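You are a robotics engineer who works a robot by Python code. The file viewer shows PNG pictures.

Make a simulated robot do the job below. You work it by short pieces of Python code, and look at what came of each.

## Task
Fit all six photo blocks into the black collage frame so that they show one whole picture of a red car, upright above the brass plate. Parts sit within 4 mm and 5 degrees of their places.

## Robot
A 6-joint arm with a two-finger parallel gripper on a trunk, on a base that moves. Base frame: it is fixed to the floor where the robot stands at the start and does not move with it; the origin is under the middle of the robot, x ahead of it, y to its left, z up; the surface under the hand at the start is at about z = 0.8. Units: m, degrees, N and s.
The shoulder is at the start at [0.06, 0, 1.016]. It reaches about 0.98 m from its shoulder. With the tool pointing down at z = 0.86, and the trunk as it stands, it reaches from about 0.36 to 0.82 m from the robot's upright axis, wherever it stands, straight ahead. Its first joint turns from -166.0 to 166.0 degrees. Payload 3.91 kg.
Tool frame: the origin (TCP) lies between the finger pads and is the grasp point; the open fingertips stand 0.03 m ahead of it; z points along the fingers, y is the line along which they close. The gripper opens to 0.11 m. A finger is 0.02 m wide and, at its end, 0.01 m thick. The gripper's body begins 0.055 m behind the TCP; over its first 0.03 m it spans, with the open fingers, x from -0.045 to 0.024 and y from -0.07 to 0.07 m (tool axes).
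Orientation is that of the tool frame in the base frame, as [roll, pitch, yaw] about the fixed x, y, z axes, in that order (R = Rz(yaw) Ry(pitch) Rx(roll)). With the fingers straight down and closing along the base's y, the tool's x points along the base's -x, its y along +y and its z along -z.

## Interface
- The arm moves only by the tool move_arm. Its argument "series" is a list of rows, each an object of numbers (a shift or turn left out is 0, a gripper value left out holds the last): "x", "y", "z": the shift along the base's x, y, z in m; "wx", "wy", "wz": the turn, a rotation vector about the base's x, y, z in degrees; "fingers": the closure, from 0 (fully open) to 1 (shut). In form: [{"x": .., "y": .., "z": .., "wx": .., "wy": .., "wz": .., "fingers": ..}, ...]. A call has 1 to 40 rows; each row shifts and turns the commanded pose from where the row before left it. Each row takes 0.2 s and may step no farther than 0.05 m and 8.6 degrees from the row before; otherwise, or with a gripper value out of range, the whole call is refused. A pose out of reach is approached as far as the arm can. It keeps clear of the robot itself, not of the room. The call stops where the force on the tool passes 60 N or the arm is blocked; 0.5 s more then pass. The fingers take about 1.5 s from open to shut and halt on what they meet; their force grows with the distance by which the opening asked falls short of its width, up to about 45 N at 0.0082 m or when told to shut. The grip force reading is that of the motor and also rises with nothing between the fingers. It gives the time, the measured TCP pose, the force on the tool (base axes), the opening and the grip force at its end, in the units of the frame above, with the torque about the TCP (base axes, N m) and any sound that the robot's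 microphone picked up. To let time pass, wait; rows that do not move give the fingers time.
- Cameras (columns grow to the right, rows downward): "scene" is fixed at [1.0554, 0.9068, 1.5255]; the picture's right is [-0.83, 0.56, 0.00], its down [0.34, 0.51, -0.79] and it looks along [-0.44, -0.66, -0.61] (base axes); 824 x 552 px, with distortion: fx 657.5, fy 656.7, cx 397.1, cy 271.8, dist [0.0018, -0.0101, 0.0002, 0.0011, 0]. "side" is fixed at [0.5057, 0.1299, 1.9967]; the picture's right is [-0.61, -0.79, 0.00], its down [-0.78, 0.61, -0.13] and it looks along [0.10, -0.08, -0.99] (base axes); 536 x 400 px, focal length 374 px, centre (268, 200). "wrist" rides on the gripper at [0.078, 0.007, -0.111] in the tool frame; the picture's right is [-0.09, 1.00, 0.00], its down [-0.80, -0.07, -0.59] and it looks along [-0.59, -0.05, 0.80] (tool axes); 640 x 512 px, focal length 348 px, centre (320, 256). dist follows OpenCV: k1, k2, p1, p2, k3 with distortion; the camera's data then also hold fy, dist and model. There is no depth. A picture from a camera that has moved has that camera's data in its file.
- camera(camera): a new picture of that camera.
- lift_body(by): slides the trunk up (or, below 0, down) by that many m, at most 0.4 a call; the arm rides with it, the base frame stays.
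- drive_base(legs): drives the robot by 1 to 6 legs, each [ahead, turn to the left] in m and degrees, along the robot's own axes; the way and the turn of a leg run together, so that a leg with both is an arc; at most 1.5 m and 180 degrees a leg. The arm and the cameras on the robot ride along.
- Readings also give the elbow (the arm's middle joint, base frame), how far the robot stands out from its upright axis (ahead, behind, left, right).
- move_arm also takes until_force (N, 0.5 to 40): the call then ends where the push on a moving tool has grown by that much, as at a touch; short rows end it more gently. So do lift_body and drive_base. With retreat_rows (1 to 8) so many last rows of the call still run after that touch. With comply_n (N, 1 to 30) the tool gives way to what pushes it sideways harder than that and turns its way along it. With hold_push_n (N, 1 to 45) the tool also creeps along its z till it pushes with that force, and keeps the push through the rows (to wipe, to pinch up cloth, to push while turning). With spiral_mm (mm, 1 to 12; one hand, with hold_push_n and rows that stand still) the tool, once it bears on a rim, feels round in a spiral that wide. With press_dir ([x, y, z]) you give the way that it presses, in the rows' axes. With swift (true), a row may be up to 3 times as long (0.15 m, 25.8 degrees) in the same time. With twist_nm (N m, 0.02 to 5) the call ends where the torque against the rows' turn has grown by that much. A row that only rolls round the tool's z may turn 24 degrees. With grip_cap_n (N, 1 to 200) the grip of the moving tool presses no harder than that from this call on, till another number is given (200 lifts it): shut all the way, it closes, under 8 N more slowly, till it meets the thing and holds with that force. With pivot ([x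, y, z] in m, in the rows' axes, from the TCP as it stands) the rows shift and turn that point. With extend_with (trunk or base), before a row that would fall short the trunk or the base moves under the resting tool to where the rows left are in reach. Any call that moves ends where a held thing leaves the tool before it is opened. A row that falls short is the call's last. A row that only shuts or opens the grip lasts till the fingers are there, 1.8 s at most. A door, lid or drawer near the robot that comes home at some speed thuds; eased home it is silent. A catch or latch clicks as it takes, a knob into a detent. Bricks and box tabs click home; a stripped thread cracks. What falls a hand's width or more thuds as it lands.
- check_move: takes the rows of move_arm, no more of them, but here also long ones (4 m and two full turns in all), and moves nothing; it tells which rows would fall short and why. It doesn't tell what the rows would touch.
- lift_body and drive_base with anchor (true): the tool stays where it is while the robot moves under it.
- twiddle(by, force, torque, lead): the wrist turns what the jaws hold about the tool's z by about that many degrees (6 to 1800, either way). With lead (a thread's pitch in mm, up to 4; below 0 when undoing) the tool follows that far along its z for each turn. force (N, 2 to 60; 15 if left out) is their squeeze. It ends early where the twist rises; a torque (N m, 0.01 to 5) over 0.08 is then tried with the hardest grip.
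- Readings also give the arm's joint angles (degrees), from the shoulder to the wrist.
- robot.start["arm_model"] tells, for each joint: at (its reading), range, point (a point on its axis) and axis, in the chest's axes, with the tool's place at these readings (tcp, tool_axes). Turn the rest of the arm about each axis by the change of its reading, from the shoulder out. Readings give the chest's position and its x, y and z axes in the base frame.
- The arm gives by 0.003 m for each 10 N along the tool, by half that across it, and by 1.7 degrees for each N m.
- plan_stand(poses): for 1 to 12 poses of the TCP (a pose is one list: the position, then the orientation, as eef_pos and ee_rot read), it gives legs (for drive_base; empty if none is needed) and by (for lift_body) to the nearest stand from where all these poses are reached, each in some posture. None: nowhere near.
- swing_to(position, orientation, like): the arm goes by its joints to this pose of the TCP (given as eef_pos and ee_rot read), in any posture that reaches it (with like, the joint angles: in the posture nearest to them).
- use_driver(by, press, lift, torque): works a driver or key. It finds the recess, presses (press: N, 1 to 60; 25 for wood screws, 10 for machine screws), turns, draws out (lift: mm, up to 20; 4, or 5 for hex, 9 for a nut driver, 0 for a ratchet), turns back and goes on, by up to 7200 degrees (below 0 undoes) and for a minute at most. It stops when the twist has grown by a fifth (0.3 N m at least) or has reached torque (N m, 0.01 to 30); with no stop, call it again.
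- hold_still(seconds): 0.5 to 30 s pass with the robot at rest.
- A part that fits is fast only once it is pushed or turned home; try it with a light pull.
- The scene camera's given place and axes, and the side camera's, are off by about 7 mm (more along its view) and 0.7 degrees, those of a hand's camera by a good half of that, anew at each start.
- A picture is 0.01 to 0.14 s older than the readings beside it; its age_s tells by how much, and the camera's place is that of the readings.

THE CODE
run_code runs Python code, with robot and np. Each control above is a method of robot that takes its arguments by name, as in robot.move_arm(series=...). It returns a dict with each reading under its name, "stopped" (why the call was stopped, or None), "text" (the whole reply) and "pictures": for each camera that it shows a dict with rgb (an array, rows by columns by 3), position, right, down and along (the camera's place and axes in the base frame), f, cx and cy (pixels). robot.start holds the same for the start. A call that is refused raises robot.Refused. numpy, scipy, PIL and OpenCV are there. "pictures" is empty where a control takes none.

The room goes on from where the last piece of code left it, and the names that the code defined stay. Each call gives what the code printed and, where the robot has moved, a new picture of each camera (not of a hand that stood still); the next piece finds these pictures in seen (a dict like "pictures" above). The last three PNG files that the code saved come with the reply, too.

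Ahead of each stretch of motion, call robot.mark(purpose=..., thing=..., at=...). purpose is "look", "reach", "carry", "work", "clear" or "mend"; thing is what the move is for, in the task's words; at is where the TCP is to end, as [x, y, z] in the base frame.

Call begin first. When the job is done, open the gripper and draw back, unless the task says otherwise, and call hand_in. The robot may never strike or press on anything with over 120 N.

Request:
begin()

```text
The code runs in /workdir/runs/start0.
clock: 0.0
eef_pos: [0.4207, -0.1034, 1.1195]
ee_rot: [180.0, 0.1, 179.9]
ft_force: [0.1, 0.3, 0.0]
torque: [-0.01, -0.03, -0.02]
width: 0.11
finger_force: 0.2
joint angles: [15.8, -3.2, 0.0, 113.6, 0.0, 69.6, -15.8]
elbow: [0.0759, -0.0041, 1.4157]
trunk travel left (down, up): [-0.441, 0.169]
robot x, y, heading: [-0.0018, -0.0023, -0.2]
stands out: [0.47, 0.26, 0.263, 0.263]
chest position: [0.0001, -0.0005, 1.0153]
chest axes: [[1.0, 0.0, 0.0], [0.0, 1.0, 0.0], [0.0, 0.0, 1.0]]
at 0 s; pictures: scene, wrist, side
```

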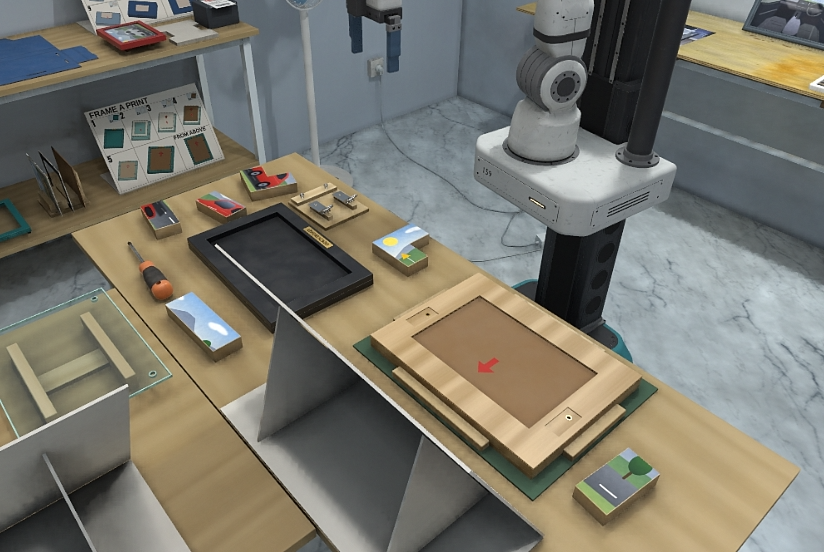

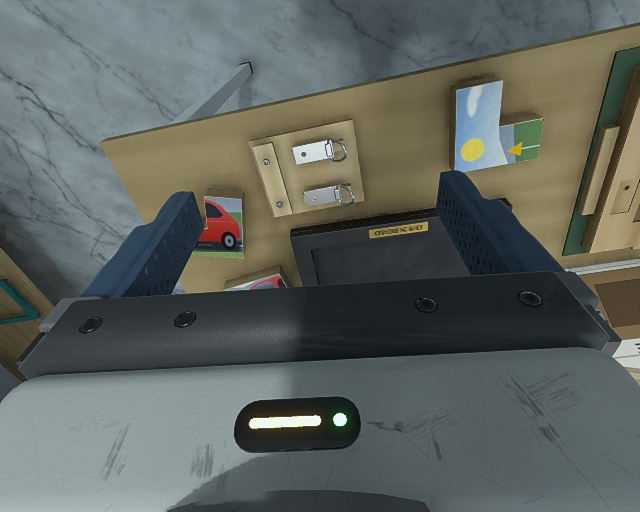

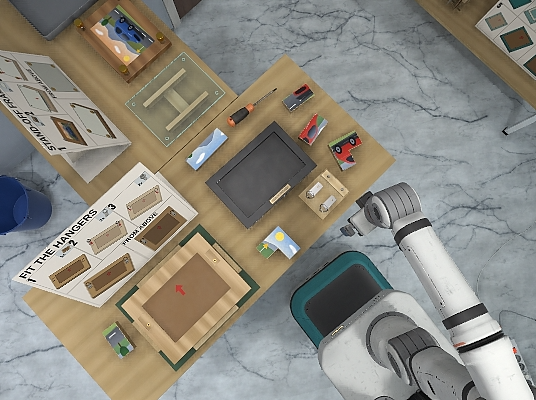

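```python
from PIL import Image
import cv2
S=robot.start
print(S.keys())
for k,p in S['pictures'].items():
    print(k,{a:(b if a!='rgb' else b.shape) for a,b in p.items()})
print(S['arm_model'])
def crop(img,x0,y0,x1,y1,s,name):
    im=Image.fromarray(img[y0:y1,x0:x1]).resize(((x1-x0)*s,(y1-y0)*s),Image.LANCZOS); im.save(name)
crop(S['pictures']['scene']['rgb'],120,140,460,380,4,'a.png')
crop(S['pictures']['side']['rgb'],170,60,400,280,5,'b.png')
crop(S['pictures']['wrist']['rgb'],160,50,580,310,3,'c.png')
```

```text
dict_keys(['stopped', 'text', 'clock', 'eef_pos', 'ee_rot', 'ft_force', 'torque', 'width', 'finger_force', 'joint angles', 'elbow', 'trunk travel left (down, up)', 'robot x, y, heading', 'stands out', 'chest position', 'chest axes', 'pictures', 'arm_model'])
scene {'position': array([1.0554, 0.9068, 1.5255]), 'right': array([-0.8312,  0.5559,  0.    ]), 'down': array([ 0.3383,  0.5058, -0.7936]), 'along': array([-0.4412, -0.6597, -0.6085]), 'f': 657.5, 'cx': 397.1, 'cy': 271.8, 'fy': 656.7, 'dist': array([ 0.0018, -0.0101,  0.0002,  0.0011,  0.    ]), 'model': 'radial', 'age_s': 0.061, 'rgb': (552, 824, 3)}
wrist {'position': array([ 0.3432, -0.0954,  1.2317]), 'right': array([ 0.0883,  0.9961, -0.0015]), 'down': array([ 0.801 , -0.0701,  0.5946]), 'along': array([ 0.5921, -0.0537, -0.804 ]), 'f': 347.6, 'cx': 320.0, 'cy': 256.0, 'age_s': 0.042, 'rgb': (512, 640, 3)}
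side {'position': array([0.5057, 0.1299, 1.9967]), 'right': array([-0.6143, -0.789 ,  0.    ]), 'down': array([-0.7827,  0.6094, -0.1265]), 'along': array([ 0.0998, -0.0777, -0.992 ]), 'f': 373.6, 'cx': 268.0, 'cy': 200.0, 'age_s': 0.091, 'rgb': (400, 536, 3)}
{'at': [15.78, -3.17, 0.0, 113.55, -0.02, 69.6, -15.75], 'range': [[-164.0, 164.0], [-84.0, 118.0], [0.0, 0.0], [2.0, 147.0], [-164.0, 164.0], [-115.0, 115.0], [-172.0, 172.0]], 'point': [[0.06, 0.0, -0.1598], [0.0599, 0.0, 0.0002], [0.0536, 0.0018, 0.12], [0.0749, -0.0043, 0.4016], [0.1944, -0.038, 0.3958], [0.4214, -0.1022, 0.3082], [0.4214, -0.1022, 0.2382]], 'axis': [[0.0, 0.0, -1.0], [0.272, 0.9623, 0.0], [0.0, 0.0, 0.0], [0.272, 0.9623, 0.0], [0.9021, -0.2549, -0.3482], [0.2719, 0.9623, -0.0003], [0.0002, -0.0004, -1.0]], 'slides': [False, False, False, False, False, False, False], 'tcp': [0.4214, -0.1023, 0.1032], 'tool_axes': [[-1.0, 0.0004, -0.0002], [0.0004, 1.0, -0.0004], [0.0002, -0.0004, -1.0]]}
at 0 s; pictures: a.png, b.png, c.png
```

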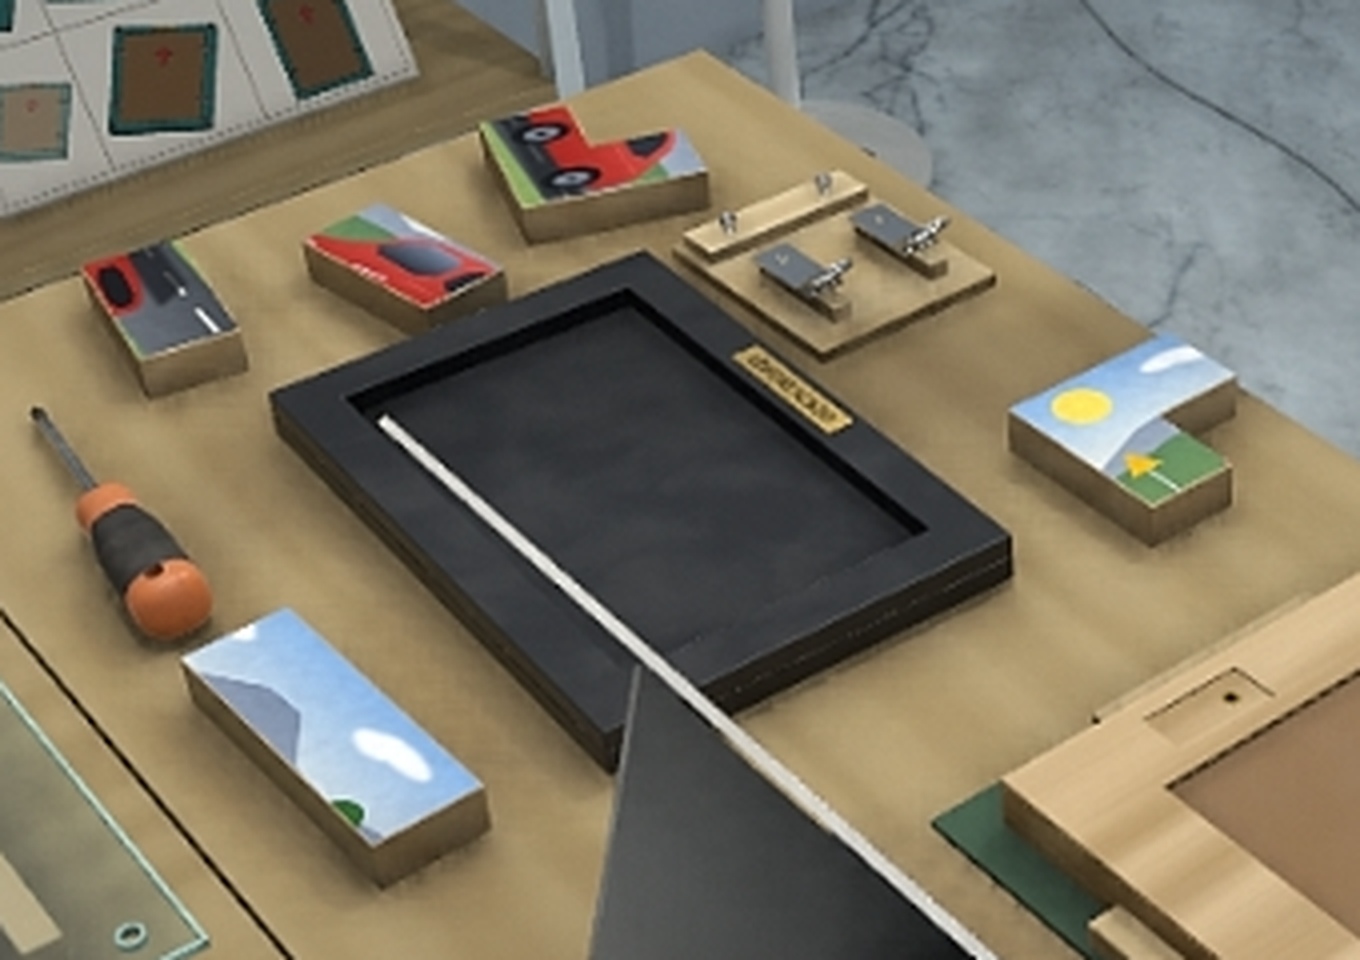

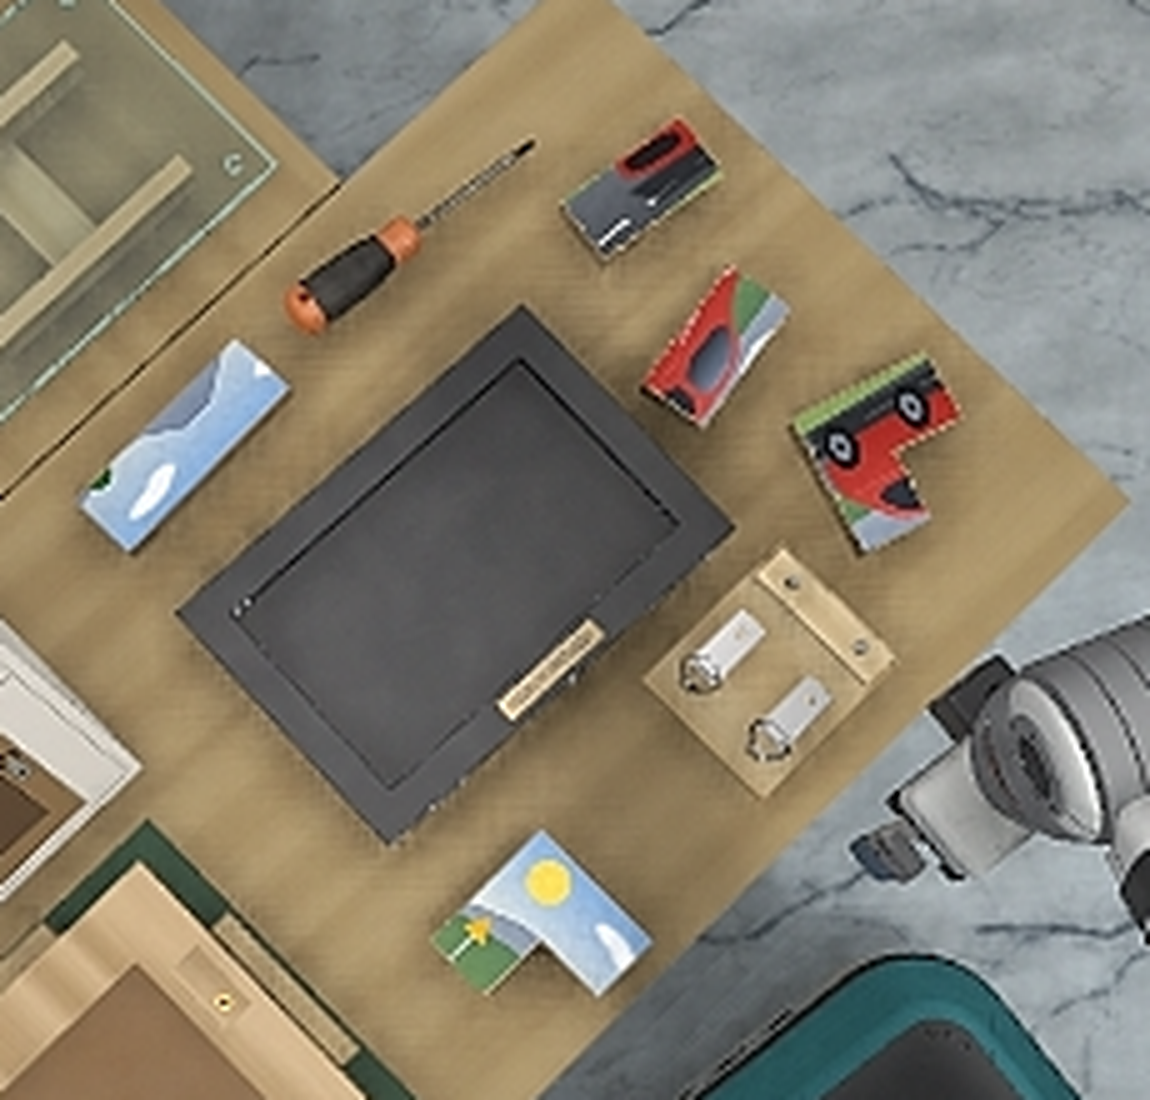

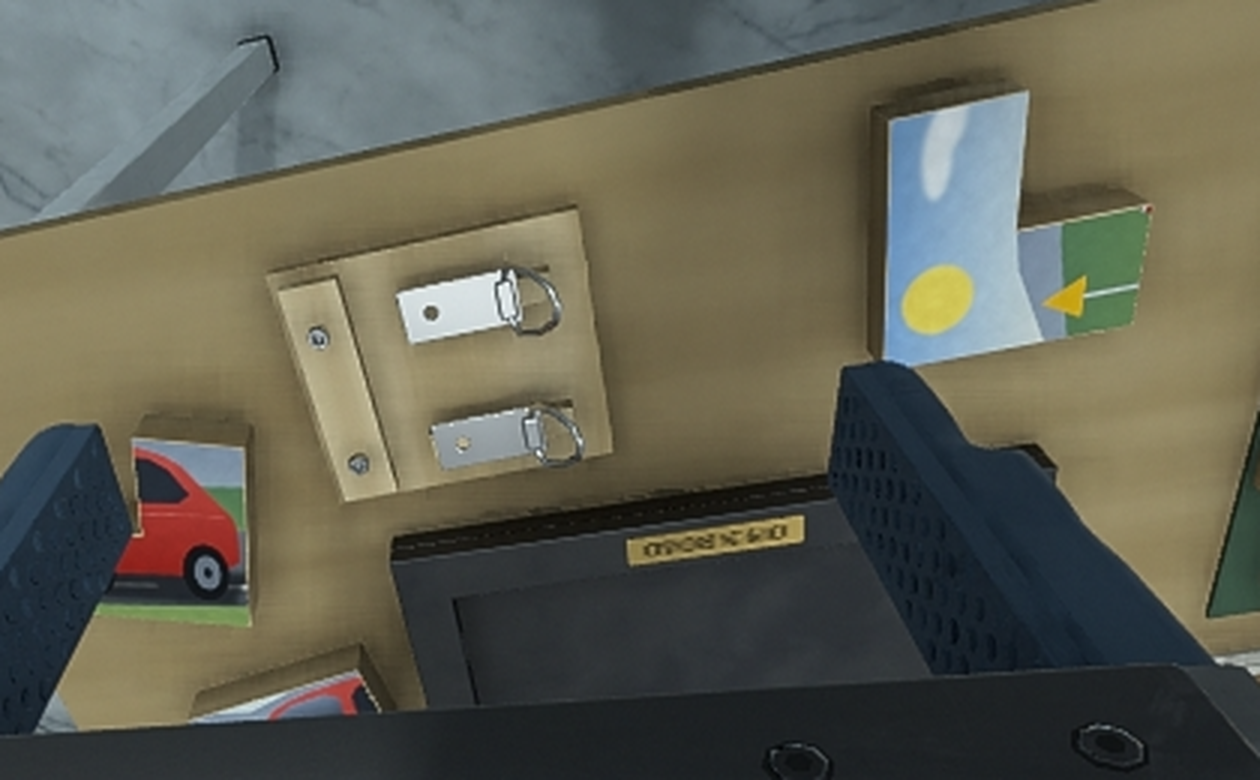

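```python
def avgpic(cam,n=6):
    ps=[robot.camera(camera=cam)['pictures'][cam] for _ in range(n)]
    p=dict(ps[-1]); p['rgb']=np.clip(np.mean([q['rgb'].astype(float) for q in ps],0)+.5,0,255).astype(np.uint8)
    return p
def proj(p,P):
    P=np.asarray(P,float); d=P-p['position']
    R=camR(p)
    c=d@R
    x=c[...,0]/c[...,2]; y=c[...,1]/c[...,2]
    if 'dist' in p:
        k1,k2,p1,p2,k3=p['dist']; r2=x*x+y*y; rad=1+k1*r2+k2*r2*r2+k3*r2**3
        x,y=x*rad+2*p1*x*y+p2*(r2+2*x*x), y*rad+p1*(r2+2*y*y)+2*p2*x*y
    return np.stack([p['f']*x+p['cx'],p.get('fy',p['f'])*y+p['cy']],-1)
def camR(p):
    R=np.stack([p['right'],p['down'],p['along']],1); u,_,v=np.linalg.svd(R); return u@v
def ray(p,uv):
    uv=np.asarray(uv,float)
    x=(uv[...,0]-p['cx'])/p['f']; y=(uv[...,1]-p['cy'])/p.get('fy',p['f'])
    if 'dist' in p:
        k1,k2,p1,p2,k3=p['dist']; x0,y0=x,y
        for _ in range(8):
            r2=x*x+y*y; rad=1+k1*r2+k2*r2*r2+k3*r2**3
            x,y=(x0-2*p1*x*y-p2*(r2+2*x*x))/rad,(y0-p1*(r2+2*y*y)-2*p2*x*y)/rad
    d=np.stack([x,y,np.ones_like(x)],-1)@camR(p).T
    return d/np.linalg.norm(d,axis=-1,keepdims=True)
def onz(p,uv,z):
    d=ray(p,uv); t=(z-p['position'][2])/d[...,2]
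    return p['position']+d*t[...,None] if d.ndim>1 else p['position']+d*t
def tri(obs):
    A=np.zeros((3,3));b=np.zeros(3)
    for p,uv in obs:
        d=ray(p,uv);M=np.eye(3)-np.outer(d,d);A+=M;b+=M@p['position']
    X=np.linalg.solve(A,b); return X,[np.round(proj(p,X)-uv,1) for p,uv in obs]
def rect(p,z,x0,x1,y0,y1,res=0.0005,off=0.5):
    # picture: up=+x, left=+y
    xs=np.arange(x1,x0,-res); ys=np.arange(y1,y0,-res)
    X,Y=np.meshgrid(xs,ys,indexing='ij')
    uv=(proj(p,np.stack([X,Y,np.full_like(X,z)],-1))-off).astype(np.float32)
    return cv2.remap(p['rgb'],uv[...,0],uv[...,1],cv2.INTER_CUBIC)
def grid(im,x0,x1,y0,y1,res,step=0.05):
    im=im.copy()
    for x in np.arange(np.ceil(x0/step)*step,x1,step):
        r=int(round((x1-x)/res)); cv2.line(im,(0,r),(12,r),(255,255,0),1); cv2.putText(im,'%.2f'%x,(14,r+4),0,0.4,(255,255,0),1)
        for y in np.arange(np.ceil(y0/step)*step,y1,step):
            c=int(round((y1-y)/res)); cv2.drawMarker(im,(c,r),(0,255,255),0,5,1)
    for y in np.arange(np.ceil(y0/step)*step,y1,step):
        c=int(round((y1-y)/res)); cv2.putText(im,'%.2f'%y,(c-15,12),0,0.4,(255,255,0),1)
    return im
P0={c:avgpic(c) for c in ['scene','side','wrist']}
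for c,n in [('scene','a'),('side','b'),('wrist','c')]:
    B=(0.3,0.85,-0.4,0.65); im=rect(P0[c],0.825,*B,res=0.0007)
    Image.fromarray(grid(im,*B,0.0007)).save(n+'.png')
print(robot.camera(camera='side')['text'])
```

```text
taken
at 0 s; pictures: a.png, b.png, c.png
```

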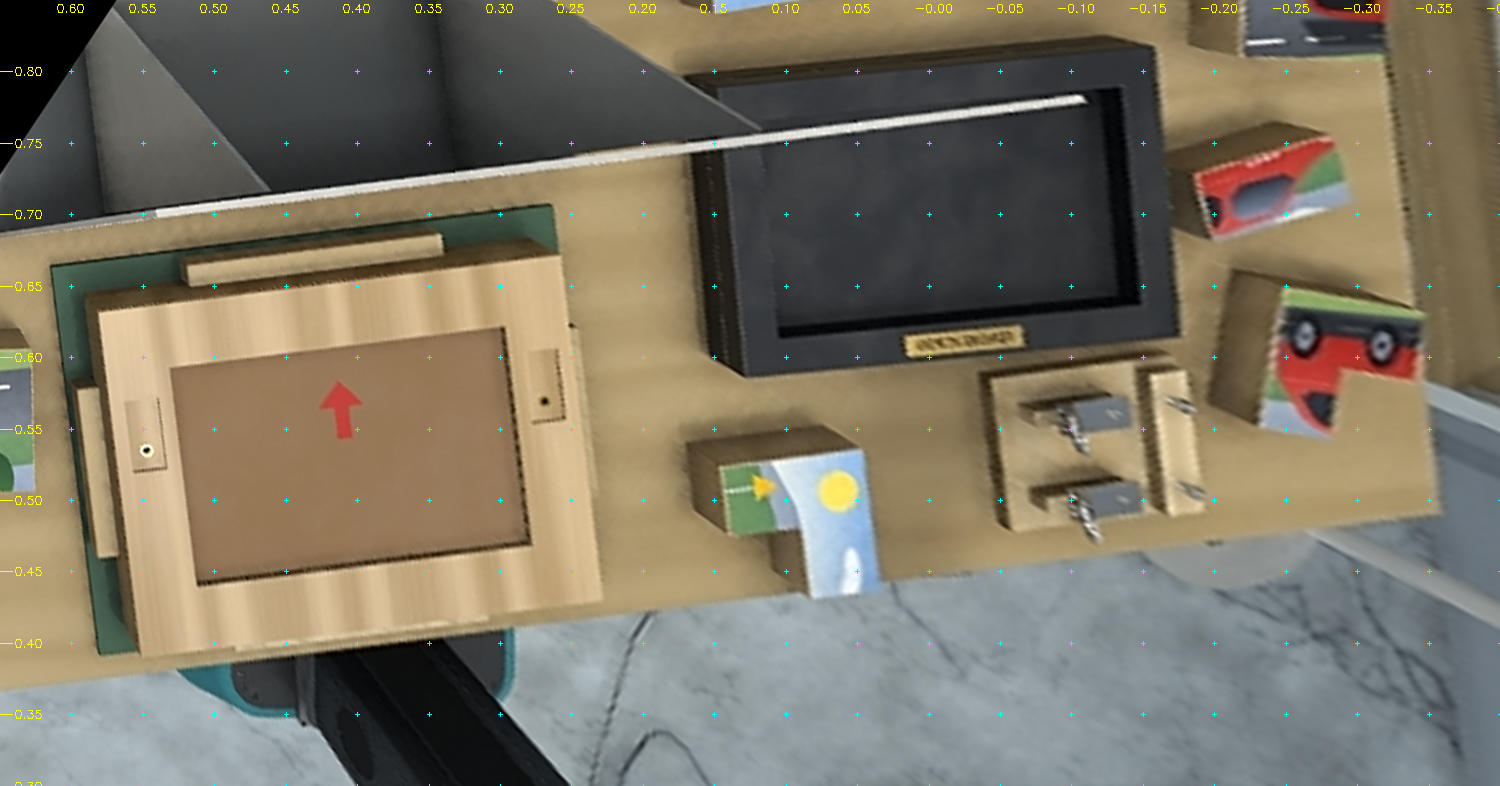

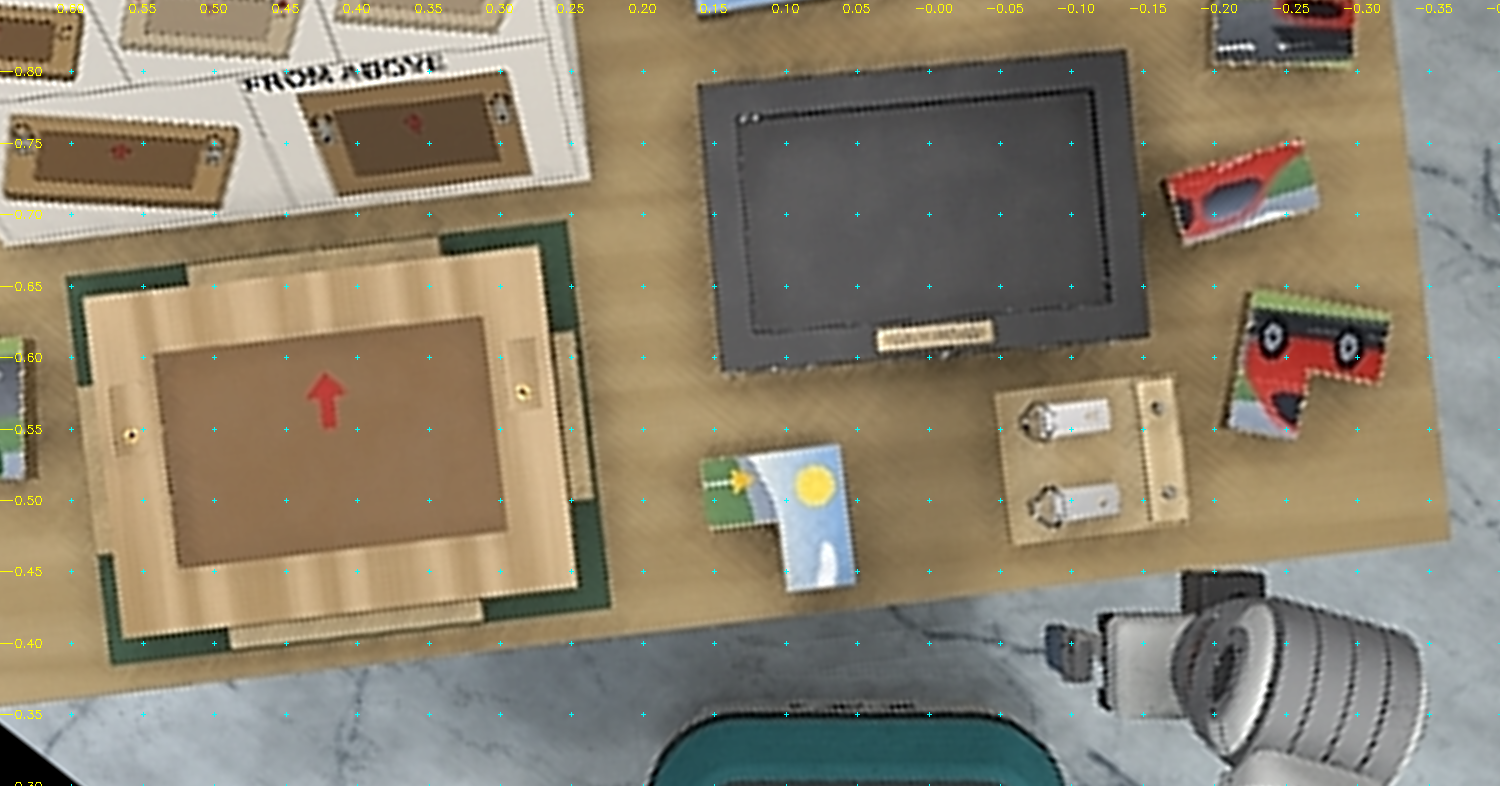

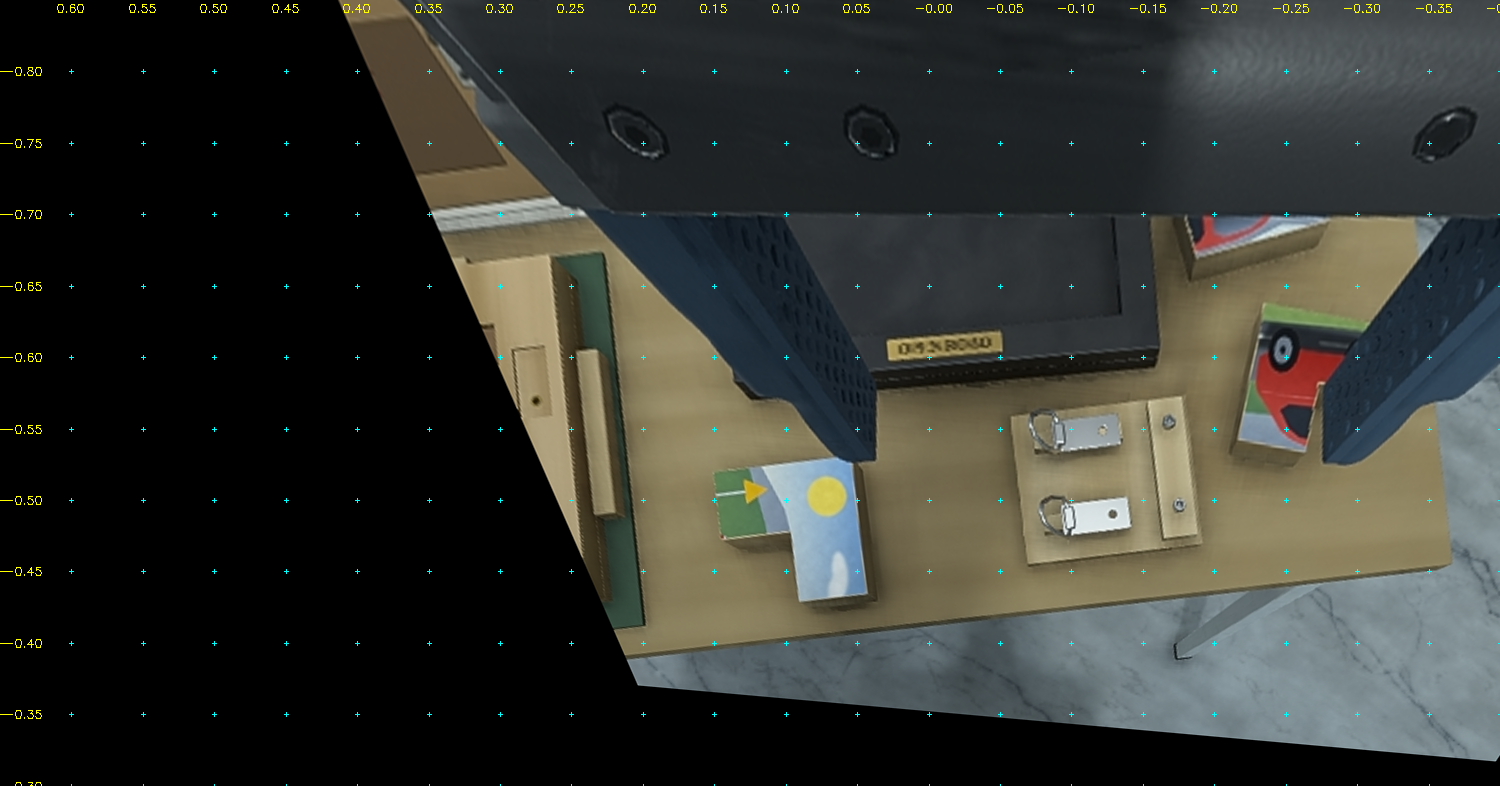

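```python
B=(0.25,1.1,-0.45,0.85)
Image.fromarray(grid(rect(P0['side'],0.825,*B,res=0.001),*B,0.001)).save('a.png')
cs={'sun':(0.49,0.1),'car':(0.595,-0.275),'win':(0.715,-0.228),'grill':(0.83,-0.26),'sky':(0.875,0.08),'tree':(0.565,0.655)}
rows=[]
for c in ['scene','side']:
    rows.append(np.hstack([rect(P0[c],0.83,x-0.09,x+0.0899,y-0.09,y+0.0899,res=0.0004) for n,(x,y) in cs.items()]))
im=np.vstack(rows); w=im.shape[1]//2
Image.fromarray(im[:,:w]).save('b.png');Image.fromarray(im[:,w:]).save('c.png')
```

```text
at 0 s; pictures: a.png, b.png, c.png
```

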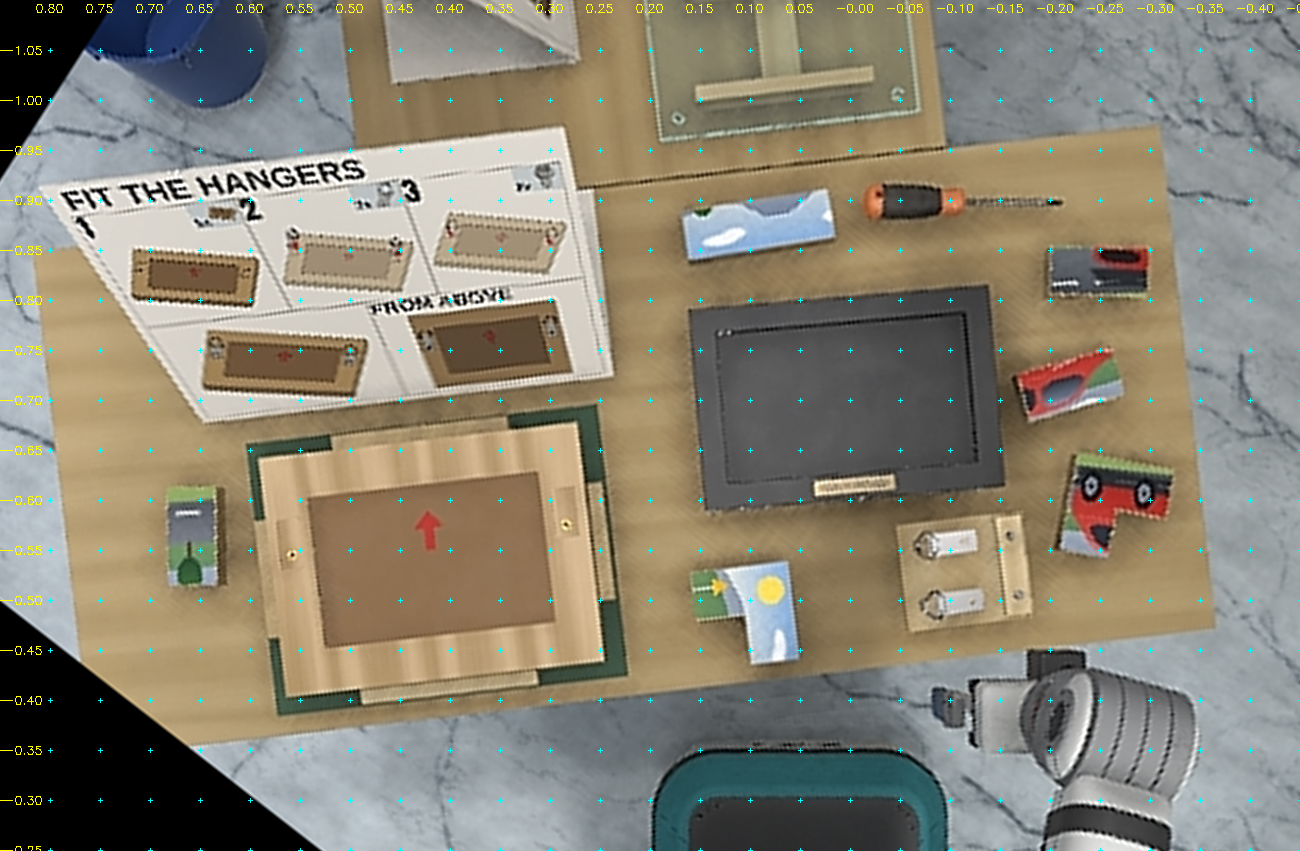

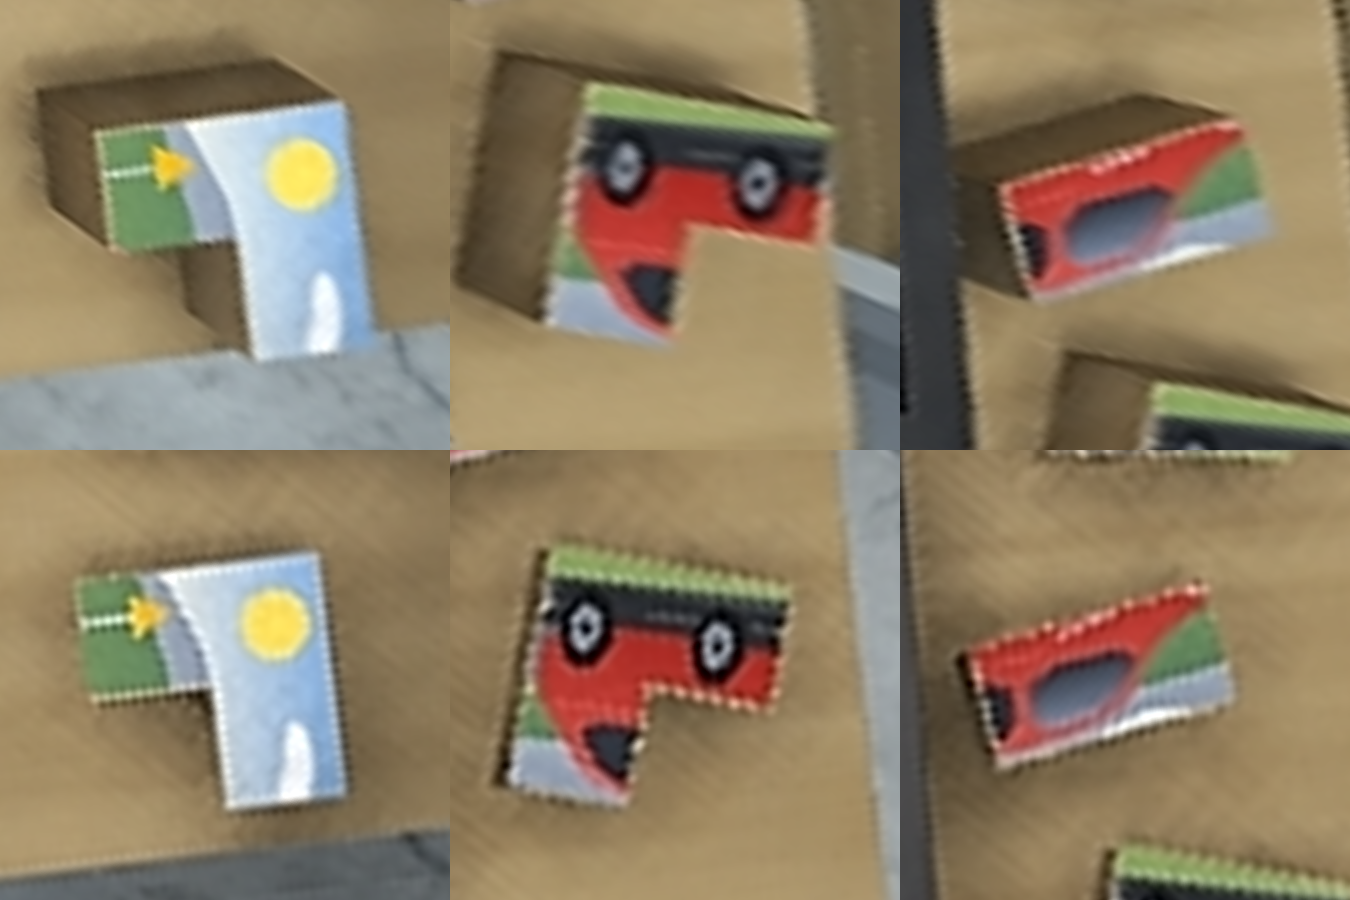

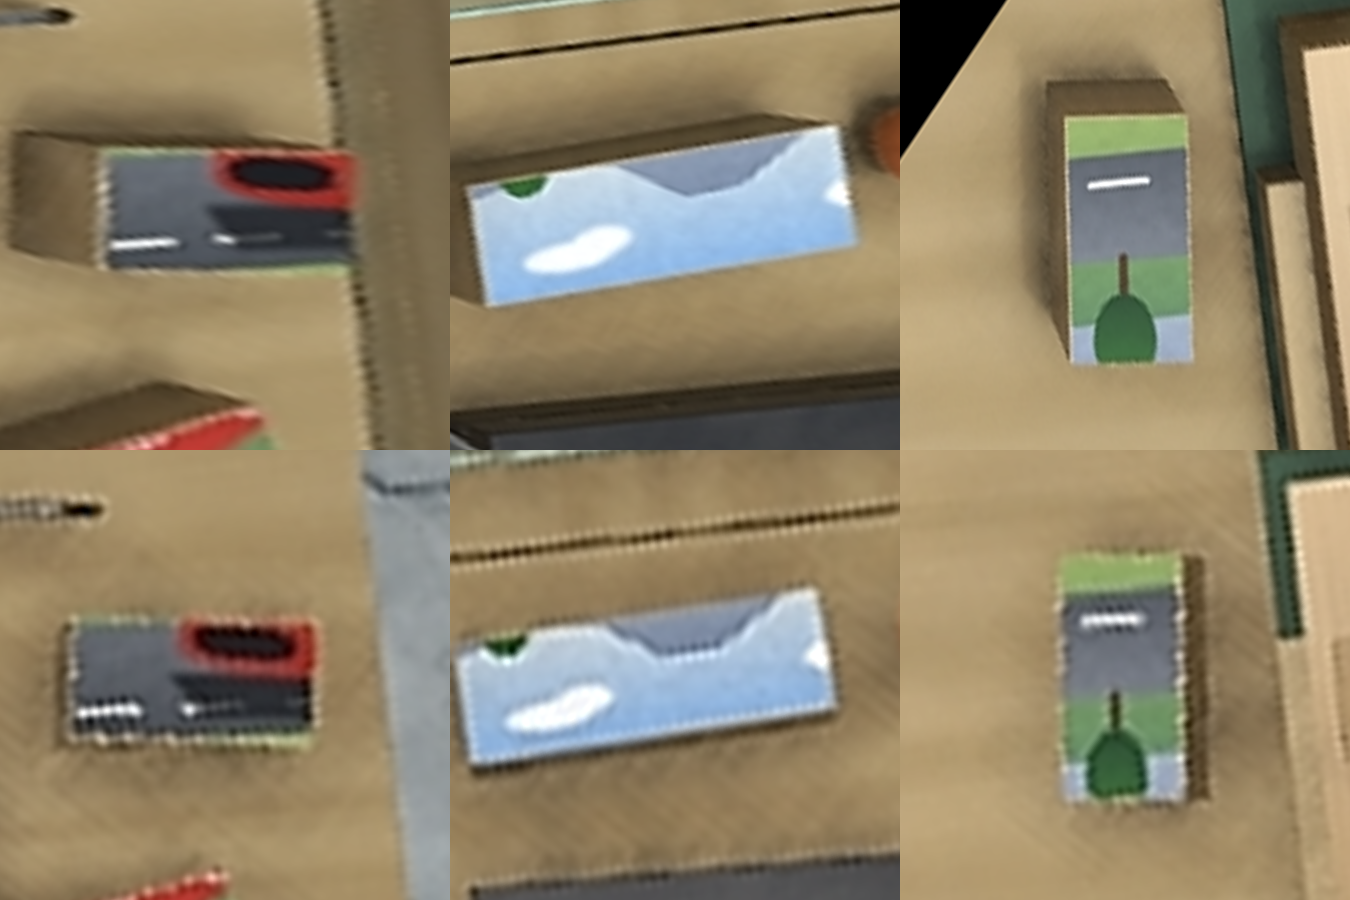

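```python
from scipy.optimize import least_squares
from scipy.spatial.transform import Rotation as Rot
def r2px(cam,name,pts):
    x,y=cs[name]
    return [proj(P0[cam],[x+0.09-r*0.0004,y+0.09-c*0.0004,0.83]) for c,r in pts]
clicks={
 'sun':{'scene':[(342,100),(375,345),(255,360),(237,239),(111,251),(95,132)],'side':[(317,101),(347,344),(228,358),(213,240),(92,253),(76,128)]},
 'car':{'scene':[(221,345),(95,323),(138,83),(386,127),(370,247),(242,227)],'side':[(177,356),(56,335),(99,96),(344,138),(324,261),(199,238)]},
 'win':{'scene':[(377,234),(133,300),(101,184),(343,117)],'side':[(337,250),(99,319),(66,198),(304,130)]},
 'grill':{'scene':[(104,150),(357,152),(357,275),(105,268)],'side':[(71,168),(318,170),(317,296),(71,291)]},
 'sky':{'scene':[(408,245),(38,306),(18,186),(388,124)],'side':[(386,256),(24,315),(6,194),(366,137)]},
 'tree':{'scene':[(292,361),(170,363),(164,116),(287,114)],'side':[(286,349),(163,351),(160,105),(283,104)]}}
for n,d in clicks.items():
    a=r2px('scene',n,d['scene']); b=r2px('side',n,d['side'])
    for u,v in zip(a,b):
        X,e=tri([(P0['scene'],u),(P0['side'],v)]); print(n,X.round(4),e)
fs=[(272,393),(607,737),(1012,535),(644,250)]; fd=[(521,304),(177,611),(388,843),(735,526)]
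for u,v in zip(fs,fd):
    print(tri([(P0['scene'],np.array(u)/4+[120,140]),(P0['side'],np.array(v)/5+[170,60])]))
crop(P0['scene']['rgb'],170,190,390,345,6,'a.png')
crop(P0['scene']['rgb'],320,0,430,90,8,'b.png')
crop(P0['wrist']['rgb'],0,0,640,340,2,'c.png')
```

```text
sun [0.5419 0.0619 0.8356] [array([1.6, 0.1]), array([-0.1, -0.9])]
sun [0.4453 0.0499 0.8365] [array([1.6, 0. ]), array([-0.1, -1. ])]
sun [0.4395 0.0973 0.8366] [array([ 1.5, -0. ]), array([-0. , -0.9])]
sun [0.4865 0.1032 0.8355] [array([1.6, 0. ]), array([-0.1, -1. ])]
sun [0.481  0.1516 0.8342] [array([ 1.4, -0. ]), array([-0. , -0.8])]
sun [0.5299 0.1586 0.8353] [array([0.9, 0. ]), array([-0. , -0.5])]
car [ 0.5477 -0.2568  0.8369] [array([2.9, 0.4]), array([-0.3, -1.9])]
car [ 0.5558 -0.2088  0.836 ] [array([2.8, 0.3]), array([-0.2, -1.8])]
car [ 0.651  -0.2258  0.8358] [array([2.8, 0.4]), array([-0.3, -1.8])]
car [ 0.6341 -0.3232  0.8363] [array([2.6, 0.5]), array([-0.3, -1.7])]
car [ 0.586  -0.3157  0.8365] [array([3.1, 0.5]), array([-0.3, -2.1])]
car [ 0.5944 -0.2655  0.8367] [array([2.8, 0.4]), array([-0.3, -1.8])]
win [ 0.7096 -0.2741  0.8353] [array([3. , 0.5]), array([-0.3, -1.9])]
win [ 0.6825 -0.1798  0.8339] [array([3.2, 0.5]), array([-0.3, -2. ])]
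win [ 0.7298 -0.1658  0.8351] [array([2.9, 0.5]), array([-0.3, -1.7])]
win [ 0.7568 -0.2604  0.8357] [array([2.8, 0.5]), array([-0.3, -1.7])]
grill [ 0.8569 -0.1999  0.834 ] [array([3.1, 0.6]), array([-0.4, -1.7])]
grill [ 0.8562 -0.2983  0.8348] [array([3.1, 0.7]), array([-0.4, -1.8])]
grill [ 0.8067 -0.2985  0.8344] [array([3.4, 0.7]), array([-0.4, -2. ])]
grill [ 0.809  -0.2007  0.8332] [array([3.6, 0.7]), array([-0.4, -2. ])]
sky [0.8651 0.0143 0.8335] [array([2.3, 0.3]), array([-0.3, -1.1])]
sky [0.841  0.1591 0.8321] [array([1.9, 0.2]), array([-0.2, -0.9])]
sky [0.8891 0.1665 0.8318] [array([1.7, 0.2]), array([-0.2, -0.8])]
sky [0.9129 0.0222 0.8332] [array([2.5, 0.4]), array([-0.3, -1.2])]
tree [0.5148 0.6294 0.8343] [array([-0.7,  0. ]), array([-0.1,  0.3])]
tree [0.5141 0.6782 0.8347] [array([-0.6,  0. ]), array([-0.1,  0.2])]
tree [0.6119 0.68   0.8338] [array([-0.9,  0. ]), array([-0.1,  0.4])]
tree [0.6124 0.631  0.8334] [array([-0.8,  0. ]), array([-0.1,  0.3])]
(array([ 0.81692748, -0.13663102,  0.83604646]), [array([2.3, 0.4]), array([-0.3, -1.3])])
(array([0.79051945, 0.15929918, 0.83213619]), [array([0.9, 0.1]), array([-0.1, -0.5])])
(array([0.59216031, 0.14288798, 0.83686387]), [array([1., 0.]), array([-0. , -0.6])])
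(array([ 0.61886315, -0.15412314,  0.83696846]), [array([2.4, 0.3]), array([-0.2, -1.5])])
at 0 s; pictures: a.png, b.png, c.png
```

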